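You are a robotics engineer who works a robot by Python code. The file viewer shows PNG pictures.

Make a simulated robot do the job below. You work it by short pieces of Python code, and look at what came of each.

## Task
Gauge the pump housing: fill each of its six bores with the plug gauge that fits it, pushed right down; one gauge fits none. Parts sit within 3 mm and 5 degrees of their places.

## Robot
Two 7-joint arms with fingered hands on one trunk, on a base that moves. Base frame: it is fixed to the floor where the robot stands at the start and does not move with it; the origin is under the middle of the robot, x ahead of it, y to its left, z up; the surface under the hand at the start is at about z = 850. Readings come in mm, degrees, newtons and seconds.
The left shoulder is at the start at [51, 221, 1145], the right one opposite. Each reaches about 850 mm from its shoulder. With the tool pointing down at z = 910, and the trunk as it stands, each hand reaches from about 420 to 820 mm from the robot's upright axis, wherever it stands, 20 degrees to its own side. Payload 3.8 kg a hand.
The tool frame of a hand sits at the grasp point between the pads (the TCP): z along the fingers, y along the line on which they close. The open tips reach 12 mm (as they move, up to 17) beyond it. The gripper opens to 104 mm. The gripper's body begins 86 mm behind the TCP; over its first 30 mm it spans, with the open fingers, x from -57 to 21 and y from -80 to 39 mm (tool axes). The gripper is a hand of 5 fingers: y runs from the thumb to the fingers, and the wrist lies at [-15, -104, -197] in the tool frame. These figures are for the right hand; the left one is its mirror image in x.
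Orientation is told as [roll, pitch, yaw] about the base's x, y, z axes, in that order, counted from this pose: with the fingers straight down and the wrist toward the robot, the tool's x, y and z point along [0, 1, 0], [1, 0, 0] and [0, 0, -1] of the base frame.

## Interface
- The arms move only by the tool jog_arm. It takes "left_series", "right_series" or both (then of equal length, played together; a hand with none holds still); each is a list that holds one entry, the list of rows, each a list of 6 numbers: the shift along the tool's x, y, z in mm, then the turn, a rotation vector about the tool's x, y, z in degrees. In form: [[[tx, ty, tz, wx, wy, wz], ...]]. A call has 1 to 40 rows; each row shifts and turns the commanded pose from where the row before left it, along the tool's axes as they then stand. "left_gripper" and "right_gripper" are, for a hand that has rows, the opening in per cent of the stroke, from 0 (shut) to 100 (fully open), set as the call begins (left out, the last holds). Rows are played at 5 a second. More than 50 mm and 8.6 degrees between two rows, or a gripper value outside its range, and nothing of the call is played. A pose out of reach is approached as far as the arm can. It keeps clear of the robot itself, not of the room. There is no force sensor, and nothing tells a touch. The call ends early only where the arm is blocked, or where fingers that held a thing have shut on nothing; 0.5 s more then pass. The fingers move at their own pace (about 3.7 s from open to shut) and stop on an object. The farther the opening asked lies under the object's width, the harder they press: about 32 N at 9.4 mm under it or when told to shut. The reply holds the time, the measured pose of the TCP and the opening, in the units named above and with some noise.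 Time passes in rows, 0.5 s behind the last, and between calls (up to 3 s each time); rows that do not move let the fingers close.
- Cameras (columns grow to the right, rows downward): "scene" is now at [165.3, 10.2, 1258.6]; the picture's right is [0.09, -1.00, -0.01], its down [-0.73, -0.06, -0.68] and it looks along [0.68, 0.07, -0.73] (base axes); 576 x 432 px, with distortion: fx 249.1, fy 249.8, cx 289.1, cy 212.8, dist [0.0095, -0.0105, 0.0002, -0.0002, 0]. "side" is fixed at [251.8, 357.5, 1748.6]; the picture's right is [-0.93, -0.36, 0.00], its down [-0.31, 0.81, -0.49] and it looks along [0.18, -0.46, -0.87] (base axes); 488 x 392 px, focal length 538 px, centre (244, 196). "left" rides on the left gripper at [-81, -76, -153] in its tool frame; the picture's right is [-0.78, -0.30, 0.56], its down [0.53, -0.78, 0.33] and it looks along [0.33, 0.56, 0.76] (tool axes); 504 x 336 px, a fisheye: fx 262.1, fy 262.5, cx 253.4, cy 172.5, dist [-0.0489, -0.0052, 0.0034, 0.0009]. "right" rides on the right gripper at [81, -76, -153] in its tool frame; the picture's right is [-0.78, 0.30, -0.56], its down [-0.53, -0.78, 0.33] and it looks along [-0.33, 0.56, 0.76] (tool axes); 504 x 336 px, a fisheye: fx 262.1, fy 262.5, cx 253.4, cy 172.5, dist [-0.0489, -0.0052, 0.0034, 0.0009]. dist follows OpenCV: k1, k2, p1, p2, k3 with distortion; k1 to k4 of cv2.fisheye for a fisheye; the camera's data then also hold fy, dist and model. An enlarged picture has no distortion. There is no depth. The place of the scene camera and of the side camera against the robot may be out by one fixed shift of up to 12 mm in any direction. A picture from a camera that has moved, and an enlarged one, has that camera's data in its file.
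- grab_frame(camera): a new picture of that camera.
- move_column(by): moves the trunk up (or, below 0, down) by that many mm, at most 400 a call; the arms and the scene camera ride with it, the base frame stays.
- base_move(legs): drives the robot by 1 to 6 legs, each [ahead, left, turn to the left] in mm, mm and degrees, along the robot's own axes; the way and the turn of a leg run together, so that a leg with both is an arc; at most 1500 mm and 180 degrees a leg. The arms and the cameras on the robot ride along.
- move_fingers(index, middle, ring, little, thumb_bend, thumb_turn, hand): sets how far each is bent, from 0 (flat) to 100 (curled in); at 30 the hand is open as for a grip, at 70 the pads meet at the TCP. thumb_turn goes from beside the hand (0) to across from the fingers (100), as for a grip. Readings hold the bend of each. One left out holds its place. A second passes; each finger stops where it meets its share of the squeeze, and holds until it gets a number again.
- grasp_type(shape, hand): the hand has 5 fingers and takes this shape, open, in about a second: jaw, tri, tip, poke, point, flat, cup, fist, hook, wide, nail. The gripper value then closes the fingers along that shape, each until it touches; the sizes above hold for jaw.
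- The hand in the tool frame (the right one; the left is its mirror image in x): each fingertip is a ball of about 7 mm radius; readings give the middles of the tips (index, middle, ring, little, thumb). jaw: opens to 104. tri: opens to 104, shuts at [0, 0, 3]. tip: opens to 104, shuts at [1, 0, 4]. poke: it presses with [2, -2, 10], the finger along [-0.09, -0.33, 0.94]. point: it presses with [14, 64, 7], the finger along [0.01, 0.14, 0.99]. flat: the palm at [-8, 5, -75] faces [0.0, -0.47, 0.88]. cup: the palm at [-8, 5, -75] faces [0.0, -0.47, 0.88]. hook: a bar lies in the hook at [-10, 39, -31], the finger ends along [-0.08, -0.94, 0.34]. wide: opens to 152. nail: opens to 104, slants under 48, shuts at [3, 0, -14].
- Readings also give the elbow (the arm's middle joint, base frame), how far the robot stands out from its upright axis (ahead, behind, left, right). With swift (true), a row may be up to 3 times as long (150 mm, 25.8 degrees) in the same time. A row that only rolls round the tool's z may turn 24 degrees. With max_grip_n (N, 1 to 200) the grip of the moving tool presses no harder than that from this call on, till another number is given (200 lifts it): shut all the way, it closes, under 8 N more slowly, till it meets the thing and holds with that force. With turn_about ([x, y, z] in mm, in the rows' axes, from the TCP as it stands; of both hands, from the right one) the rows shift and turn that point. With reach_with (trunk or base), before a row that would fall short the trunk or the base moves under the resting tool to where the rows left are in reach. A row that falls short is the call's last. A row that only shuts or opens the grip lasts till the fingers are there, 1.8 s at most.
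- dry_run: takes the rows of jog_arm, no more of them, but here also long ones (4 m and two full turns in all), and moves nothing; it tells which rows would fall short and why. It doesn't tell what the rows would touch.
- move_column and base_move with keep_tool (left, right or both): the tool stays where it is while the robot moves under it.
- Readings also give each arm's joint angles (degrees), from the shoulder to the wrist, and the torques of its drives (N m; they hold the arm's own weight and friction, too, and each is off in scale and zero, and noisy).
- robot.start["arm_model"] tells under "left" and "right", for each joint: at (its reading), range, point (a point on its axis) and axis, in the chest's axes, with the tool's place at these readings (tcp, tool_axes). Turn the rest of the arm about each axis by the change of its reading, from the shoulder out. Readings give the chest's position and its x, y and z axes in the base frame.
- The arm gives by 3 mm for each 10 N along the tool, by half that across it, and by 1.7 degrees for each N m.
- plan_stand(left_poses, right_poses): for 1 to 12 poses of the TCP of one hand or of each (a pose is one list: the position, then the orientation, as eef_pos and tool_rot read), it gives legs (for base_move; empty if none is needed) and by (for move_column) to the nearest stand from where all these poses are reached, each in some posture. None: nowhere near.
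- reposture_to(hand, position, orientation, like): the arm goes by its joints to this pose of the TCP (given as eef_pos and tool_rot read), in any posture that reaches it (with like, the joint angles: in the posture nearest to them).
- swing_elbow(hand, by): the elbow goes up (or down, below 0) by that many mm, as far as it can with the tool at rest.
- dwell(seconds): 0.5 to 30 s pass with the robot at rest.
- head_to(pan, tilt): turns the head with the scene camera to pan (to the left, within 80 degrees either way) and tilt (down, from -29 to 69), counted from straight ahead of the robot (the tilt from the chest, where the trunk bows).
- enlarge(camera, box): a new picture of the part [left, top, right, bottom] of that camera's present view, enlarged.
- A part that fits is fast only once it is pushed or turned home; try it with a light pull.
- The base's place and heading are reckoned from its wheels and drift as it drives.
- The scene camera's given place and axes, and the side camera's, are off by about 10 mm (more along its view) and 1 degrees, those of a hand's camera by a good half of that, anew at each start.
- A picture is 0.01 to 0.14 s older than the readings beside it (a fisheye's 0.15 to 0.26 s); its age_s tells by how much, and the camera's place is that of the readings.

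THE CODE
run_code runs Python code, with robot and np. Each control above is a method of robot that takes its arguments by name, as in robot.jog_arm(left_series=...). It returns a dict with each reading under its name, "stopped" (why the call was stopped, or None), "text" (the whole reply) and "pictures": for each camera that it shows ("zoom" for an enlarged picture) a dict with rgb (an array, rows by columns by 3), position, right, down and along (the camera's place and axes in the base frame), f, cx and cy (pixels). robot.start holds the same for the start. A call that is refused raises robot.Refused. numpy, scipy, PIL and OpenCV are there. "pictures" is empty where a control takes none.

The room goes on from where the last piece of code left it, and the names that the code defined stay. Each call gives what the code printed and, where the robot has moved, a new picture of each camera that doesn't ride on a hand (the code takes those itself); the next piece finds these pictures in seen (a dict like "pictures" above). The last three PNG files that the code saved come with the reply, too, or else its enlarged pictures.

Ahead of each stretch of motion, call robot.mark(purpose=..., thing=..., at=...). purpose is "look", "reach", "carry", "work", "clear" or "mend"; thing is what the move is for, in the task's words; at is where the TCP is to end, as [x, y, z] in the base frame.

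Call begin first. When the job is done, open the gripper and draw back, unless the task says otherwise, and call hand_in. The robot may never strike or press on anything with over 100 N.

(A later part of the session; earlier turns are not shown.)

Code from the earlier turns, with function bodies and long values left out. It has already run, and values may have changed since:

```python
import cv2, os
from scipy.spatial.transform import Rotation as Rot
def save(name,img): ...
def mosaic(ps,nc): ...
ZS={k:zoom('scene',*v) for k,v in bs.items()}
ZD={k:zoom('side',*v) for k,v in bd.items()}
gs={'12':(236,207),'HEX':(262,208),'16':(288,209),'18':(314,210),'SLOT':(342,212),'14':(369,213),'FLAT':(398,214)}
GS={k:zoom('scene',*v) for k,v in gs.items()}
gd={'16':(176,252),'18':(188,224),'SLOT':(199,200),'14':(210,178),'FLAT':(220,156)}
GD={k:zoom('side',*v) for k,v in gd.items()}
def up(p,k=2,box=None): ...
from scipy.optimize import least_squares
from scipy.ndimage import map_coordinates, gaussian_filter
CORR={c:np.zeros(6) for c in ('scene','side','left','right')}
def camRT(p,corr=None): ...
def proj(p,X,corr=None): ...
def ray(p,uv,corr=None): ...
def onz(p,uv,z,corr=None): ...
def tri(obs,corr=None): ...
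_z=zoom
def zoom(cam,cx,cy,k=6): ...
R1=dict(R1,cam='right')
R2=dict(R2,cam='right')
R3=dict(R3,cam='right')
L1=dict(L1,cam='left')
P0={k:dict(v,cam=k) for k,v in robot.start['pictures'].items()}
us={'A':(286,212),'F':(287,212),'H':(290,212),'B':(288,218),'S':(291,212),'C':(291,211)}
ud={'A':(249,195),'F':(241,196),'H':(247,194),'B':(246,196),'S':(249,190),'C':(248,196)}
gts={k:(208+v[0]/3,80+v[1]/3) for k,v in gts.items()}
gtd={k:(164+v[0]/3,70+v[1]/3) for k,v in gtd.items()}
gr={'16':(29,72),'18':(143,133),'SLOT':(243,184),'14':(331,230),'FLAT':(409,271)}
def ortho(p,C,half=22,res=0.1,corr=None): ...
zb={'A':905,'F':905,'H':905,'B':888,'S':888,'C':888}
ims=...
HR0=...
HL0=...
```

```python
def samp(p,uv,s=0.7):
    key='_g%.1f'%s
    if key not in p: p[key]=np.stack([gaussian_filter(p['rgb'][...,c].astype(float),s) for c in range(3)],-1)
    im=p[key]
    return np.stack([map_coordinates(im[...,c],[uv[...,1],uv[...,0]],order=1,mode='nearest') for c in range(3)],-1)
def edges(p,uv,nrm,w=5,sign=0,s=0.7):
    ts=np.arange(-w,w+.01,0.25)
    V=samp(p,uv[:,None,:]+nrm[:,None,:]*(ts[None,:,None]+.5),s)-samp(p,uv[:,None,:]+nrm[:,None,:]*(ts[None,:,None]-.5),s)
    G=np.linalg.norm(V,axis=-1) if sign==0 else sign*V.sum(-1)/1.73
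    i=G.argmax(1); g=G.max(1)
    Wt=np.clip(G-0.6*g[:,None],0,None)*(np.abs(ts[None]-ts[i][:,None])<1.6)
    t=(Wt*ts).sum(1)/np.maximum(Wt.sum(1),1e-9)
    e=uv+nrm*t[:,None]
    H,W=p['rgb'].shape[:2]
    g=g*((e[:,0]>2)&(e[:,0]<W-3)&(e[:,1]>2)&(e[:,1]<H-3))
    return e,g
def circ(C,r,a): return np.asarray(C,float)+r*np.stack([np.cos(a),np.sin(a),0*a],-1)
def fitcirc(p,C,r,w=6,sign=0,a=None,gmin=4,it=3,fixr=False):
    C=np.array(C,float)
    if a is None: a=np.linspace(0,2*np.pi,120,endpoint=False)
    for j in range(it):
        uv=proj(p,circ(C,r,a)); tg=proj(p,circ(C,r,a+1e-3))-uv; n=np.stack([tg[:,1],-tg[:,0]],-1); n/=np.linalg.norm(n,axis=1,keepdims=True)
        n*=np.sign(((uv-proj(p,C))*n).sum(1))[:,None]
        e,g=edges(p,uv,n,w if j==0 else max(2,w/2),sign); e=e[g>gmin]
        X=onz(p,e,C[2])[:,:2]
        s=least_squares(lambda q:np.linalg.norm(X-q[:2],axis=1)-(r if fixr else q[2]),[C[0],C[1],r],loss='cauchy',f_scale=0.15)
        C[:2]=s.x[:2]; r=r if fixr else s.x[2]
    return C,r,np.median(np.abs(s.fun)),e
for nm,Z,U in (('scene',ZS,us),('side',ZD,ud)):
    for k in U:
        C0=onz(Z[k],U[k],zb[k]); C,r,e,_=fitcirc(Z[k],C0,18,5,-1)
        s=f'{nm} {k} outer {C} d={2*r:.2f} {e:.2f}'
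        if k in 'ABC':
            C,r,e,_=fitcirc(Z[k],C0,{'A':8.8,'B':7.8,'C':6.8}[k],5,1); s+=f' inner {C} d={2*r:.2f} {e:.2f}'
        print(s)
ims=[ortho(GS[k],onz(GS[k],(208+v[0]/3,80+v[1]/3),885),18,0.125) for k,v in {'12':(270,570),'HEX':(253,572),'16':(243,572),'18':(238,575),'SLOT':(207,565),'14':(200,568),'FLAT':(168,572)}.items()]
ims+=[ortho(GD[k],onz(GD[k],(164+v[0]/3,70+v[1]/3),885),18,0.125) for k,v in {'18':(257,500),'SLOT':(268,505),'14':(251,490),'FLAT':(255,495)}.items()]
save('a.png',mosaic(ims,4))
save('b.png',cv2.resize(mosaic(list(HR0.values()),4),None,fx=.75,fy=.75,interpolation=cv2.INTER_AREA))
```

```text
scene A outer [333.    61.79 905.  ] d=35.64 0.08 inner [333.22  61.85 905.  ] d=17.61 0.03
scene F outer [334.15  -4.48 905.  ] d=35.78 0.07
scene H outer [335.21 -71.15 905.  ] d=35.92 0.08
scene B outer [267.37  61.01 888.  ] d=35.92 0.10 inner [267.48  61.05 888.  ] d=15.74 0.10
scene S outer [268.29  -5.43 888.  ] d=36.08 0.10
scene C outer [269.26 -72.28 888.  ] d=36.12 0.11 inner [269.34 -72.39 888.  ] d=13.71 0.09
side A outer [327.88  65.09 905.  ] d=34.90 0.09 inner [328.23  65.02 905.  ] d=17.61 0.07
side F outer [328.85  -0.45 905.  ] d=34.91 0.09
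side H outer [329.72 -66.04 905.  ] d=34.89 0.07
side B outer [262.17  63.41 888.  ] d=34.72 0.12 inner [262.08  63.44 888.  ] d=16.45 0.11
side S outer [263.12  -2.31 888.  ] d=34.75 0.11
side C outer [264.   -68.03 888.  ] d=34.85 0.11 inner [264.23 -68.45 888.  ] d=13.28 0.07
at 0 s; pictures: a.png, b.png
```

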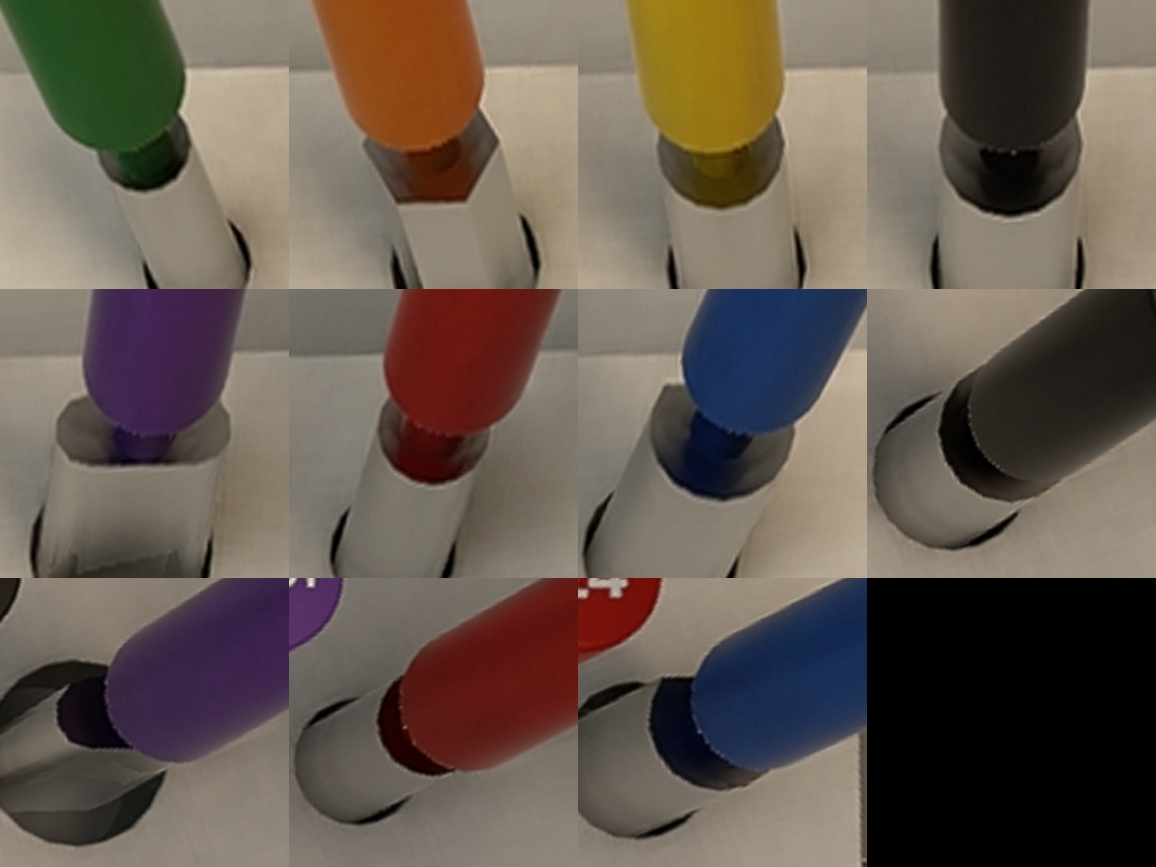

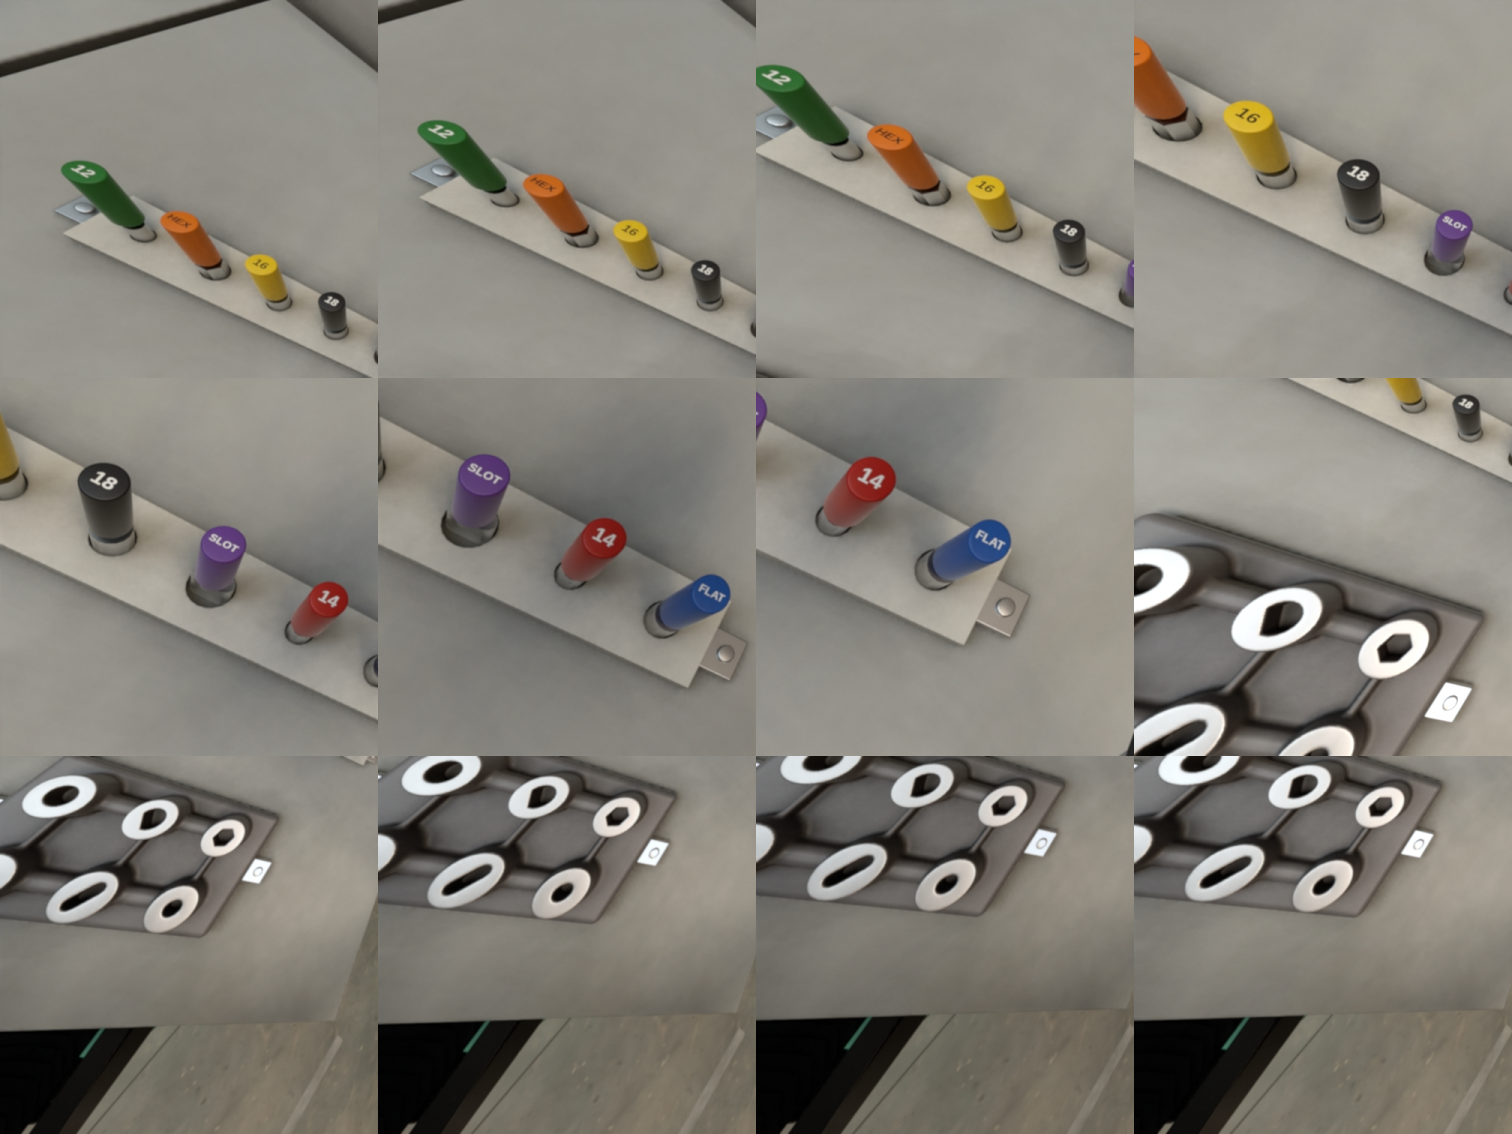

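```python
R0=np.array([[0,1,0],[1,0,0],[0,0,-1.]]).T
def Rrpy(rpy): return Rot.from_euler('xyz',rpy,degrees=True).as_matrix()@R0
def rpyR(R): return Rot.from_matrix(R@R0.T).as_euler('xyz',degrees=True)
AM=robot.start['arm_model']
def fk(side,q):
    m=AM[side];R=np.eye(3);t=np.zeros(3);pts=[]
    for i in range(7):
        a=np.array(m['axis'][i]);p=np.array(m['point'][i]);pts.append(R@p+t)
        Ri=Rot.from_rotvec(a/np.linalg.norm(a)*np.radians(q[i]-m['at'][i])).as_matrix()
        t=t+R@(p-Ri@p);R=R@Ri
    return R@np.array(m['tcp'])+t,R@np.array(m['tool_axes']).T,pts
last=robot.start
def ik(side,P,R,q0,shift=(0,0,0)):
    Rc=np.array(last['chest axes']).T;tc=np.array(last['chest position'])+shift
    Pc=Rc.T@(np.array(P)-tc);Rt=Rc.T@R;rg=np.array(AM[side]['range'])
    def f(q):
        p,r,_=fk(side,q)
        return np.r_[p-Pc,np.degrees(Rot.from_matrix(r@Rt.T).as_rotvec())*3,0.01*(q-q0),0.05*np.clip(15-np.minimum(q-rg[:,0],rg[:,1]-q),0,None)]
    s=least_squares(f,np.clip(q0,rg[:,0]+1,rg[:,1]-1),bounds=(rg[:,0],rg[:,1]))
    return s.x,np.linalg.norm(s.fun[:6]),Rc@fk(side,s.x)[2][3]+tc
q0=np.array(AM['right']['at'])
rg=np.array(AM['right']['range'])
for sh in [(0,0,0),(-130,130,0),(-130,130,100)]:
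    print(sh)
    for P,y in [((265,62,950),45),((265,-70,950),45),((265,-70,1000),45),((265,-4,950),80),((330,-3,970),110),((330,-3,1040),110),((490,-150,935),-10),((490,150,935),45),((490,-50,935),20)]:
        q,e,el=ik('right',P,Rrpy([0,0,y]),q0,sh);print(P,y,q.round(0),round(e,1),el.round(0),np.minimum(q-rg[:,0],rg[:,1]-q).min().round(0))
print(robot.plan_stand(right_poses=[[265,62,950,0,0,45],[265,-70,950,0,0,45],[265,-70,1000,0,0,45],[265,-4,950,0,0,80],[330,-3,970,0,0,110],[490,-150,935,0,0,-10],[490,150,935,0,0,45]]))
```

```text
(0, 0, 0)
(265, 62, 950) 45 [  76.   24.  -76.  144. -133.   94. -116.] 1.1 [ 312. -315. 1047.] 0.0
(265, -70, 950) 45 [ 109.   57.  -95.  144.  -95.   66. -137.] 53.6 [ 232. -450. 1177.] 0.0
(265, -70, 1000) 45 [ 122.   57.  -93.  144.  -83.   68. -137.] 47.5 [ 220. -450. 1215.] 0.0
(265, -4, 950) 80 [  86.   51.  -78.  144.  -98.   62. -167.] 7.8 [ 254. -430. 1108.] 0.0
(330, -3, 970) 110 [ 159.   15. -147.  122. -164.  -37.  -99.] 8.6 [ 215. -281. 1381.] 0.0
(330, -3, 1040) 110 [  78.   27.  -49.  130.  -90.   96. -172.] 81.2 [ 311. -335. 1068.] 0.0
(490, -150, 935) -10 [  69.   51.  -61.  125. -138.   94. -108.] 0.0 [ 237. -431. 1058.] 19.0
(490, 150, 935) 45 [  79.    9.  -71.   93. -129.   74. -147.] 0.0 [ 331. -240. 1054.] 25.0
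(490, -50, 935) 20 [  71.   41.  -64.  119. -133.   82. -131.] 0.0 [ 270. -392. 1048.] 25.0
(-130, 130, 0)
(265, 62, 950) 45 [  66.   56.  -56.  136. -116.   74. -151.] 0.0 [  86. -318. 1058.] 8.0
(265, -70, 950) 45 [ 155.   85. -147.  137.  -93.   50. -172.] 4.8 [ -35. -380. 1166.] 0.0
(265, -70, 1000) 45 [  50.   82.  -29.  136.  -90.   67. -172.] 5.5 [ -24. -378. 1122.] 0.0
(265, -4, 950) 80 [ 152.   56. -147.  139.  -95.   31. -172.] 59.1 [  44. -325. 1271.] 0.0
(330, -3, 970) 110 [ 150.   43. -147.  133. -111.   20. -172.] 131.6 [  81. -277. 1306.] 0.0
(330, -3, 1040) 110 [ 161.   44. -147.  136. -103.   21. -172.] 147.7 [  44. -282. 1331.] 0.0
(490, -150, 935) -10 [  72.   53.  -57.   94. -131.   76. -134.] 0.0 [ 104. -308. 1071.] 33.0
(490, 150, 935) 45 [  90.   22.  -80.   75. -104.   58. -172.] 0.0 [ 201. -173. 1110.] 0.0
(490, -50, 935) 20 [  76.   46.  -62.   92. -118.   67. -159.] 0.0 [ 131. -284. 1073.] 13.0
(-130, 130, 100)
(265, 62, 950) 45 [  58.   58.  -68.  133. -131.   61. -151.] 0.0 [  66. -322. 1136.] 11.0
(265, -70, 950) 45 [  98.   85. -110.  133. -109.   39. -172.] 0.2 [ -23. -379. 1234.] 0.0
(265, -70, 1000) 45 [ 145.   84. -147.  136. -100.   43. -172.] 2.0 [ -29. -379. 1260.] 0.0
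(265, -4, 950) 80 [ 132.   54. -147.  132. -110.   22. -172.] 42.4 [  87. -318. 1327.] 0.0
(330, -3, 970) 110 [ 132.   42. -147.  126. -125.   15. -172.] 111.2 [ 123. -276. 1350.] 0.0
(330, -3, 1040) 110 [ 145.   42. -147.  131. -115.   19. -172.] 125.2 [  96. -276. 1391.] 0.0
(490, -150, 935) -10 [  63.   52.  -61.   90. -138.   64. -131.] 0.0 [  95. -303. 1140.] 26.0
(490, 150, 935) 45 [  86.   21.  -91.   71. -104.   45. -172.] 0.0 [ 199. -166. 1185.] 0.0
(490, -50, 935) 20 [  68.   45.  -66.   88. -124.   56. -158.] 0.0 [ 121. -279. 1140.] 14.0
{'stopped': None, 'text': 'legs: [[-75.0, 75.0, 0.0]]\nby: 100.0', 'legs': [[-75.0, 75.0, 0.0]], 'by': 100.0, 'pictures': {}}
at 0 s; pictures: scene, side
```

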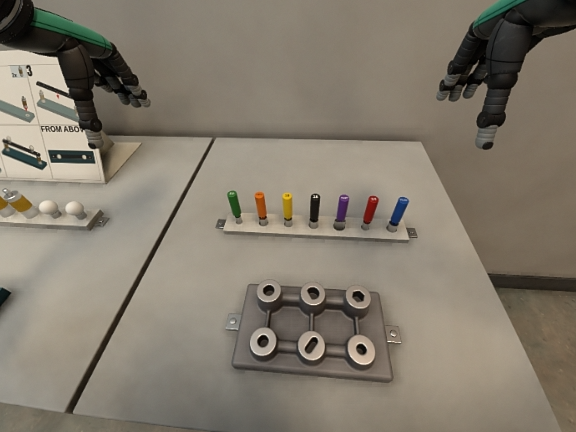

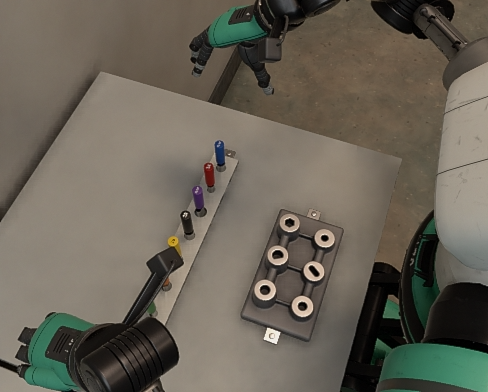

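```python
import time
def yawrange(side,P,sh,q0,m=4):
    rg=np.array(AM[side]['range']);out=[]
    qs,e,el=ik(side,P,Rrpy([0,0,0]),q0,sh)
    for d in (1,-1):
        q=qs;ok=None
        for y in range(0,d*140,d*10):
            q,e,el=ik(side,P,Rrpy([0,0,y]),q,sh)
            if e<0.5 and np.minimum(q-rg[:,0],rg[:,1]-q).min()>m: ok=(y,q.round(0))
            elif ok: break
        out.append(ok)
    return out
t0=time.time()
for sh in [(-150,0,0),(-150,0,100),(-150,60,50),(-180,0,50)]:
    print(sh)
    for P in [(265,-70,950),(265,-4,950),(330,-3,970),(330,-3,1030),(490,-150,935),(490,150,935)]:
        print(P,*yawrange('right',P,sh,q0))
print(time.time()-t0)
```

```text
(-150, 0, 0)
(265, -70, 950) (50, array([  76.,   58.,  -67.,  131., -109.,   66., -158.])) (-130, array([ 128.,    8., -126.,   89.,  -48.,  100.,   12.]))
(265, -4, 950) (60, array([  91.,   47.,  -82.,  124., -104.,   60., -161.])) (-130, array([ 128.,   -5., -127.,   78.,  -40.,  100.,   11.]))
(330, -3, 970) (50, array([  83.,   39.,  -69.,  113., -110.,   70., -159.])) (-130, array([ 125.,  -12., -133.,   57.,  -39.,  108.,   -1.]))
(330, -3, 1030) (50, array([  90.,   38.,  -67.,  111., -103.,   74., -159.])) (-120, array([ 134.,  -13., -134.,   59.,  -39.,  111.,  -12.]))
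(490, -150, 935) (20, array([  78.,   40.,  -64.,   86., -120.,   67., -158.])) (-100, array([ 105.,   -5., -124.,   26.,  -86.,  104.,  -55.]))
(490, 150, 935) (40, array([  95.,   -5.,  -87.,   46., -103.,   54., -167.])) (0, array([  93.,  -14.,  -82.,   42., -131.,   72., -120.]))
(-150, 0, 100)
(265, -70, 950) (60, array([ 102.,   57., -112.,  125., -108.,   37., -166.])) (-130, array([ 108.,   11., -118.,   87.,  -65.,  100.,   18.]))
(265, -4, 950) (60, array([  86.,   46.,  -94.,  121., -117.,   48., -158.])) (-130, array([ 108.,   -1., -119.,   75.,  -60.,  100.,   18.]))
(330, -3, 970) (50, array([  76.,   40.,  -79.,  111., -120.,   58., -158.])) (-130, array([ 110.,  -11., -129.,   55.,  -52.,  103.,    3.]))
(330, -3, 1030) (50, array([  79.,   40.,  -72.,  113., -114.,   66., -159.])) (-130, array([ 120.,  -11., -132.,   57.,  -43.,  105.,    0.]))
(490, -150, 935) (20, array([  70.,   39.,  -67.,   82., -125.,   56., -158.])) (-90, array([  86.,    2.,  -85.,   35., -132.,  102.,  -58.]))
(490, 150, 935) (30, array([  83.,   -9.,  -84.,   41., -122.,   50., -153.])) (0, array([  83.,  -18.,  -85.,   34., -138.,   63., -118.]))
(-150, 60, 50)
(265, -70, 950) (40, array([  63.,   69.,  -63.,  134., -118.,   60., -155.])) (-130, array([ 120.,   21., -123.,   96.,  -62.,  100.,   14.]))
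(265, -4, 950) (50, array([  70.,   57.,  -70.,  130., -117.,   62., -158.])) (-130, array([ 118.,    9., -121.,   88.,  -57.,  100.,   16.]))
(330, -3, 970) (50, array([  84.,   52.,  -78.,  116., -107.,   58., -164.])) (-130, array([ 122.,   -1., -132.,   69.,  -48.,  101.,    1.]))
(330, -3, 1030) (50, array([  84.,   50.,  -68.,  116., -103.,   68., -165.])) (-130, array([ 130.,   -2., -134.,   69.,  -42.,  105.,   -3.]))
(490, -150, 935) (20, array([  80.,   48.,  -74.,   84., -112.,   55., -163.])) (-110, array([  95.,   -5., -112.,   12., -100.,  104.,  -56.]))
(490, 150, 935) (40, array([  89.,    7.,  -86.,   58., -108.,   51., -166.])) (-30, array([  87.,  -15.,  -81.,   38., -143.,   85.,  -95.]))
(-180, 0, 50)
(265, -70, 950) (50, array([  78.,   56.,  -76.,  124., -113.,   58., -161.])) (-130, array([ 118.,    7., -125.,   81.,  -55.,  100.,   10.]))
(265, -4, 950) (60, array([  89.,   45.,  -88.,  117., -107.,   53., -165.])) (-130, array([ 118.,   -7., -128.,   69.,  -47.,  100.,    9.]))
(330, -3, 970) (50, array([  85.,   38.,  -79.,  106., -110.,   60., -162.])) (-130, array([ 113.,  -15., -133.,   43.,  -48.,  110.,   -5.]))
(330, -3, 1030) (50, array([  87.,   37.,  -72.,  105., -106.,   68., -163.])) (-120, array([ 123.,  -15., -133.,   48.,  -47.,  111.,  -14.]))
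(490, -150, 935) (20, array([  81.,   36.,  -73.,   75., -117.,   57., -161.])) (-80, array([  87.,   -0.,  -73.,   31., -145.,  101.,  -73.]))
(490, 150, 935) (30, array([  92.,  -17.,  -90.,   23., -103.,   49., -166.])) None
12.051461935043335
at 0 s; pictures: none, as the robot has not moved
```

```python
sh=(-160,60,0)
plan=[('14',(490,-100),22,(265,62,888),25),('12',(490,150),25,(265,-70,888),25),('SLOT',(490,-50),-22,(265,-4,888),35),('FLAT',(490,-150),-80,(330,-3,905),40),('16',(490,50),25,(330,63,905),25),('HEX',(490,100),10,(330,-68,905),26)]
for n,g,y1,b,y2 in plan:
    for P,y in (((*g,935),y1),((*g,1010),y1),((b[0],b[1],1020),y2),((b[0],b[1],b[2]+55),y2)):
        q,e,el=ik('right',P,Rrpy([0,0,y]),q0,sh);print(n,P,y,q.round(0),round(e,1),el.round(0),np.minimum(q-rg[:,0],rg[:,1]-q).min().round(0))
XS={k:zoom('scene',*v) for k,v in {'tabL':(233,322),'tabR':(394,335),'thumb':(485,135),'index':(450,90),'lthumb':(95,135),'lindex':(140,98),'cornR':(420,142),'cornL':(214,138)}.items()}
XD={k:zoom('side',*v) for k,v in {'tabL':(273,336),'tabR':(315,214),'thumb':(268,85),'index':(198,62),'cornR':(101,73),'cornN':(400,159)}.items()}
XR={k:zoom('right',*v,4) for k,v in {'thumb':(222,292),'index':(268,153)}.items()}
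save('a.png',cv2.resize(mosaic(list(XS.values()),4),None,fx=.8,fy=.8,interpolation=cv2.INTER_AREA)); save('b.png',mosaic(list(XD.values()),3)); save('c.png',mosaic(list(XR.values()),2))
```

```text
14 (490, -100, 935) 22 [  83.   41.  -69.   82. -114.   63. -162.] 0.0 [ 125. -331. 1090.] 10.0
14 (490, -100, 1010) 22 [  89.   40.  -66.   81. -110.   71. -163.] 0.0 [ 133. -326. 1118.] 9.0
14 (265, 62, 1020) 25 [  81.   32.  -61.  126. -124.   96. -124.] 0.0 [ 145. -294. 1081.] 18.0
14 (265, 62, 943) 25 [  73.   35.  -67.  127. -134.   88. -124.] 0.0 [ 126. -307. 1045.] 17.0
12 (490, 150, 935) 25 [  84.    2.  -68.   59. -130.   67. -151.] 0.0 [ 179. -145. 1084.] 21.0
12 (490, 150, 1010) 25 [  91.    1.  -65.   57. -127.   74. -153.] 0.0 [ 184. -139. 1121.] 19.0
12 (265, -70, 1020) 25 [  72.   60.  -48.  135. -111.   85. -139.] 0.0 [  48. -403. 1089.] 9.0
12 (265, -70, 943) 25 [  65.   64.  -56.  136. -122.   74. -137.] 0.0 [  25. -413. 1076.] 8.0
SLOT (490, -50, 935) -22 [  81.   24.  -68.   80. -143.   89. -111.] 0.0 [ 160. -256. 1074.] 21.0
SLOT (490, -50, 1010) -22 [  89.   23.  -65.   79. -139.   95. -114.] 0.0 [ 169. -251. 1110.] 20.0
SLOT (265, -4, 1020) 35 [  75.   47.  -52.  130. -113.   87. -142.] 0.0 [  97. -359. 1075.] 14.0
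SLOT (265, -4, 943) 35 [  67.   51.  -59.  132. -124.   77. -142.] 0.0 [  73. -372. 1053.] 12.0
FLAT (490, -150, 935) -80 [  96.   18.  -88.   56. -126.  106.  -67.] 0.0 [ 178. -225. 1135.] 9.0
FLAT (490, -150, 1010) -80 [ 108.   17.  -97.   54. -115.  107.  -70.] 0.0 [ 176. -220. 1189.] 8.0
FLAT (330, -3, 1020) 40 [  76.   42.  -52.  115. -112.   83. -157.] 0.0 [ 114. -339. 1073.] 15.0
FLAT (330, -3, 960) 40 [  70.   45.  -57.  117. -117.   76. -157.] 0.0 [  98. -349. 1053.] 15.0
16 (490, 50, 935) 25 [  80.   19.  -64.   74. -127.   69. -156.] 0.0 [ 167. -229. 1068.] 16.0
16 (490, 50, 1010) 25 [  87.   17.  -61.   72. -123.   76. -157.] 0.0 [ 175. -223. 1103.] 15.0
16 (330, 63, 1020) 25 [  82.   30.  -61.  113. -124.   90. -133.] 0.0 [ 152. -282. 1084.] 25.0
16 (330, 63, 960) 25 [  76.   32.  -65.  114. -131.   84. -132.] 0.0 [ 140. -291. 1057.] 30.0
HEX (490, 100, 935) 10 [  84.    9.  -69.   68. -137.   74. -135.] 0.0 [ 178. -179. 1080.] 27.0
HEX (490, 100, 1010) 10 [  91.    8.  -66.   67. -132.   80. -137.] 0.0 [ 184. -173. 1117.] 31.0
HEX (330, -68, 1020) 26 [  74.   52.  -50.  121. -114.   84. -147.] 0.0 [  78. -378. 1081.] 23.0
HEX (330, -68, 960) 26 [  68.   55.  -55.  122. -120.   76. -146.] 0.0 [  62. -387. 1066.] 22.0
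at 0 s; pictures: a.png, b.png, c.png
```

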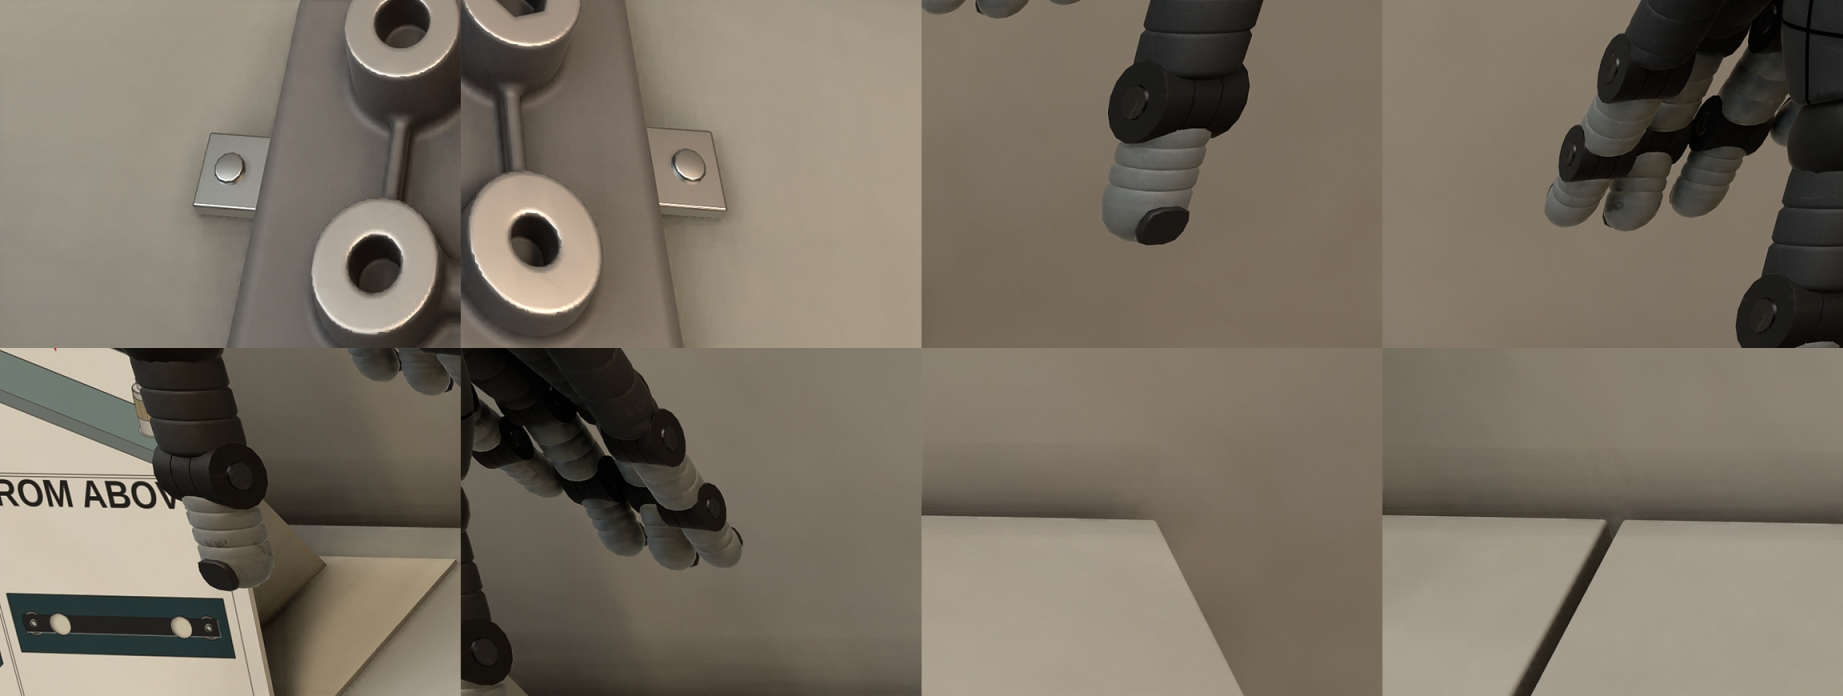

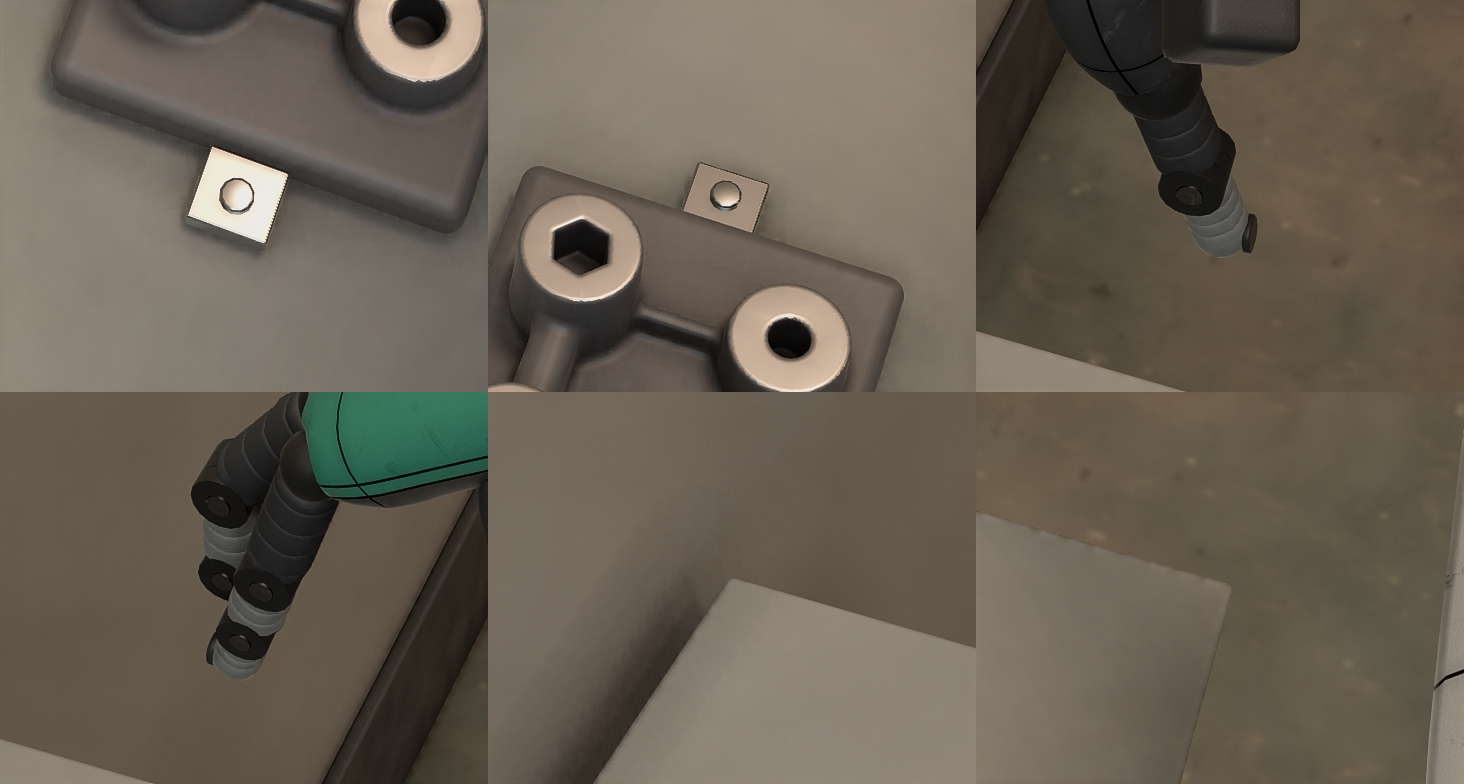

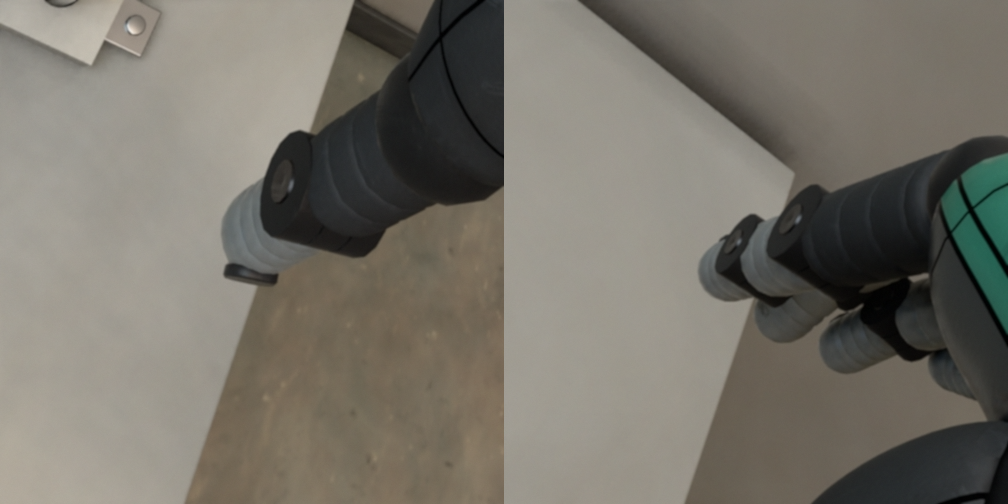

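```python
robot.mark(purpose='reach',thing='plug gauge 14',at=[490,-100,935])
last=robot.base_move(legs=[[-165,55,0]])
print(last['text'])
st1=last
```

```text
clock: 2.1
left_eef_pos: [307.7, 340.8, 1093.2]
left_tool_rot: [0.0, 0.1, -0.1]
left_gripper_width: 103.6
left_shape: jaw
left_bend: [30.0, 30.0, 30.0, 30.0, 30.0, 97.0]
left_fingertips: [[-5.8, 58.2, 2.9], [11.7, 58.8, 3.8], [28.0, 59.9, 0.4], [42.6, 57.5, -18.8], [0.4, -59.7, 1.8]]
left_joint angles: [56.4, 50.8, -10.4, 121.0, 57.3, -111.4, 32.3]
left_joint torques: [8.08, 6.64, 5.14, 0.77, -0.39, 0.39, -0.01]
left_elbow: [45.8, 502.9, 1042.4]
right_eef_pos: [302.0, -112.2, 1112.0]
right_tool_rot: [0.0, -0.1, 0.0]
right_gripper_width: 103.7
right_shape: jaw
right_bend: [30.0, 30.0, 30.0, 30.0, 30.0, 97.0]
right_fingertips: [[5.4, 58.4, 3.0], [-11.0, 59.2, 4.4], [-28.2, 59.1, -0.3], [-42.9, 57.4, -19.7], [0.0, -59.5, 2.2]]
right_joint angles: [86.9, 50.6, -46.4, 121.8, -113.4, 106.5, -123.7]
right_joint torques: [10.45, 0.52, 7.24, 0.64, -0.52, -0.28, 0.11]
right_elbow: [88.6, -376.4, 1125.7]
trunk travel left (down, up): [-223.0, 233.0]
robot x, y, heading: [-165.8, 57.6, -0.3]
stands out: [550.0, 350.0, 524.0, 510.0]
chest position: [-153.8, 56.9, 1149.5]
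chest axes: [[0.9896, 0.0003, -0.144], [-0.0003, 1.0, 0.0003], [0.144, -0.0002, 0.9896]]
head pan, tilt: [5.4, 38.7]
at 2 s; pictures: scene, side
```

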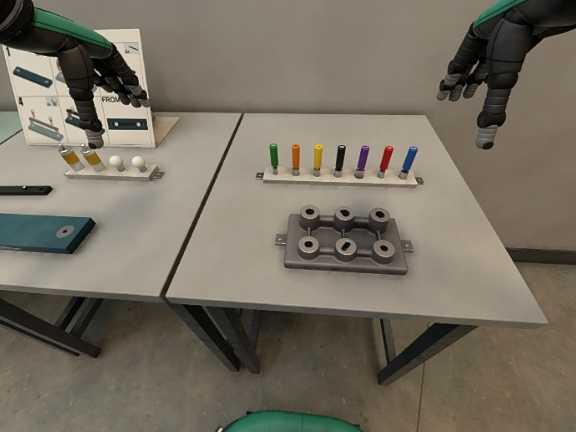

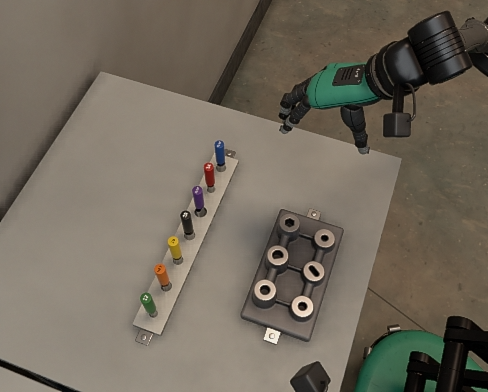

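```python
def frame(cam):
    r=robot.grab_frame(camera=cam); return dict(r['pictures'][cam],cam=cam),r
def look(cam,X,k=6,P=None):
    P=P or frame(cam)[0]
    return zoom(cam,*proj(P,X),k)
P1={c:frame(c)[0] for c in ('scene','side','left','right')}
for i in range(4):
    p,r=frame('right');print(p['position'],p['along'],r.get('right_eef_pos'),r.get('right_tool_rot'),list(r.keys())[:5])
GP={k:np.array([490,150-50*i,950.]) for i,k in enumerate(gs)}
BP={'A':(330,63,905),'F':(331,-3,905),'H':(332,-68,905),'B':(264,62,888),'S':(265,-4,888),'C':(266,-70,888)}
BP={k:np.array(v,float) for k,v in BP.items()}
S1={k:look('scene',X,6,P1['scene']) for k,X in {**{k:v-[0,0,45] for k,v in GP.items()},**BP}.items()}
D1={k:look('side',X-[0,0,45],6,P1['side']) for k,X in GP.items()}
D1['end']=look('side',(490,185,860),6,P1['side'])
H1={k:look('right',X,5,P1['right']) for k,X in {**{k:v-[0,0,45] for k,v in GP.items()},**BP}.items()}
LL1={k:look('left',GP[k]-[0,0,45],5,P1['left']) for k in ('12','HEX','16')}
save('a.png',mosaic([P1['left'],P1['right']],2))
save('b.png',mosaic([S1[k] for k in ('12','18','FLAT','A','S','C')],3))
save('c.png',mosaic([H1[k] for k in ('12','18','FLAT','A','F','C')],3))
```

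```text
[ 223.5  -30.7 1264.6] [ 0.56 -0.33 -0.76] None None ['stopped', 'text', 'taken', 'pictures']
[ 223.5  -30.7 1264.6] [ 0.56 -0.33 -0.76] None None ['stopped', 'text', 'taken', 'pictures']
[ 223.5  -30.7 1264.6] [ 0.56 -0.33 -0.76] None None ['stopped', 'text', 'taken', 'pictures']
[ 223.5  -30.7 1264.6] [ 0.56 -0.33 -0.76] None None ['stopped', 'text', 'taken', 'pictures']
at 2 s; pictures: a.png, b.png, c.png
```

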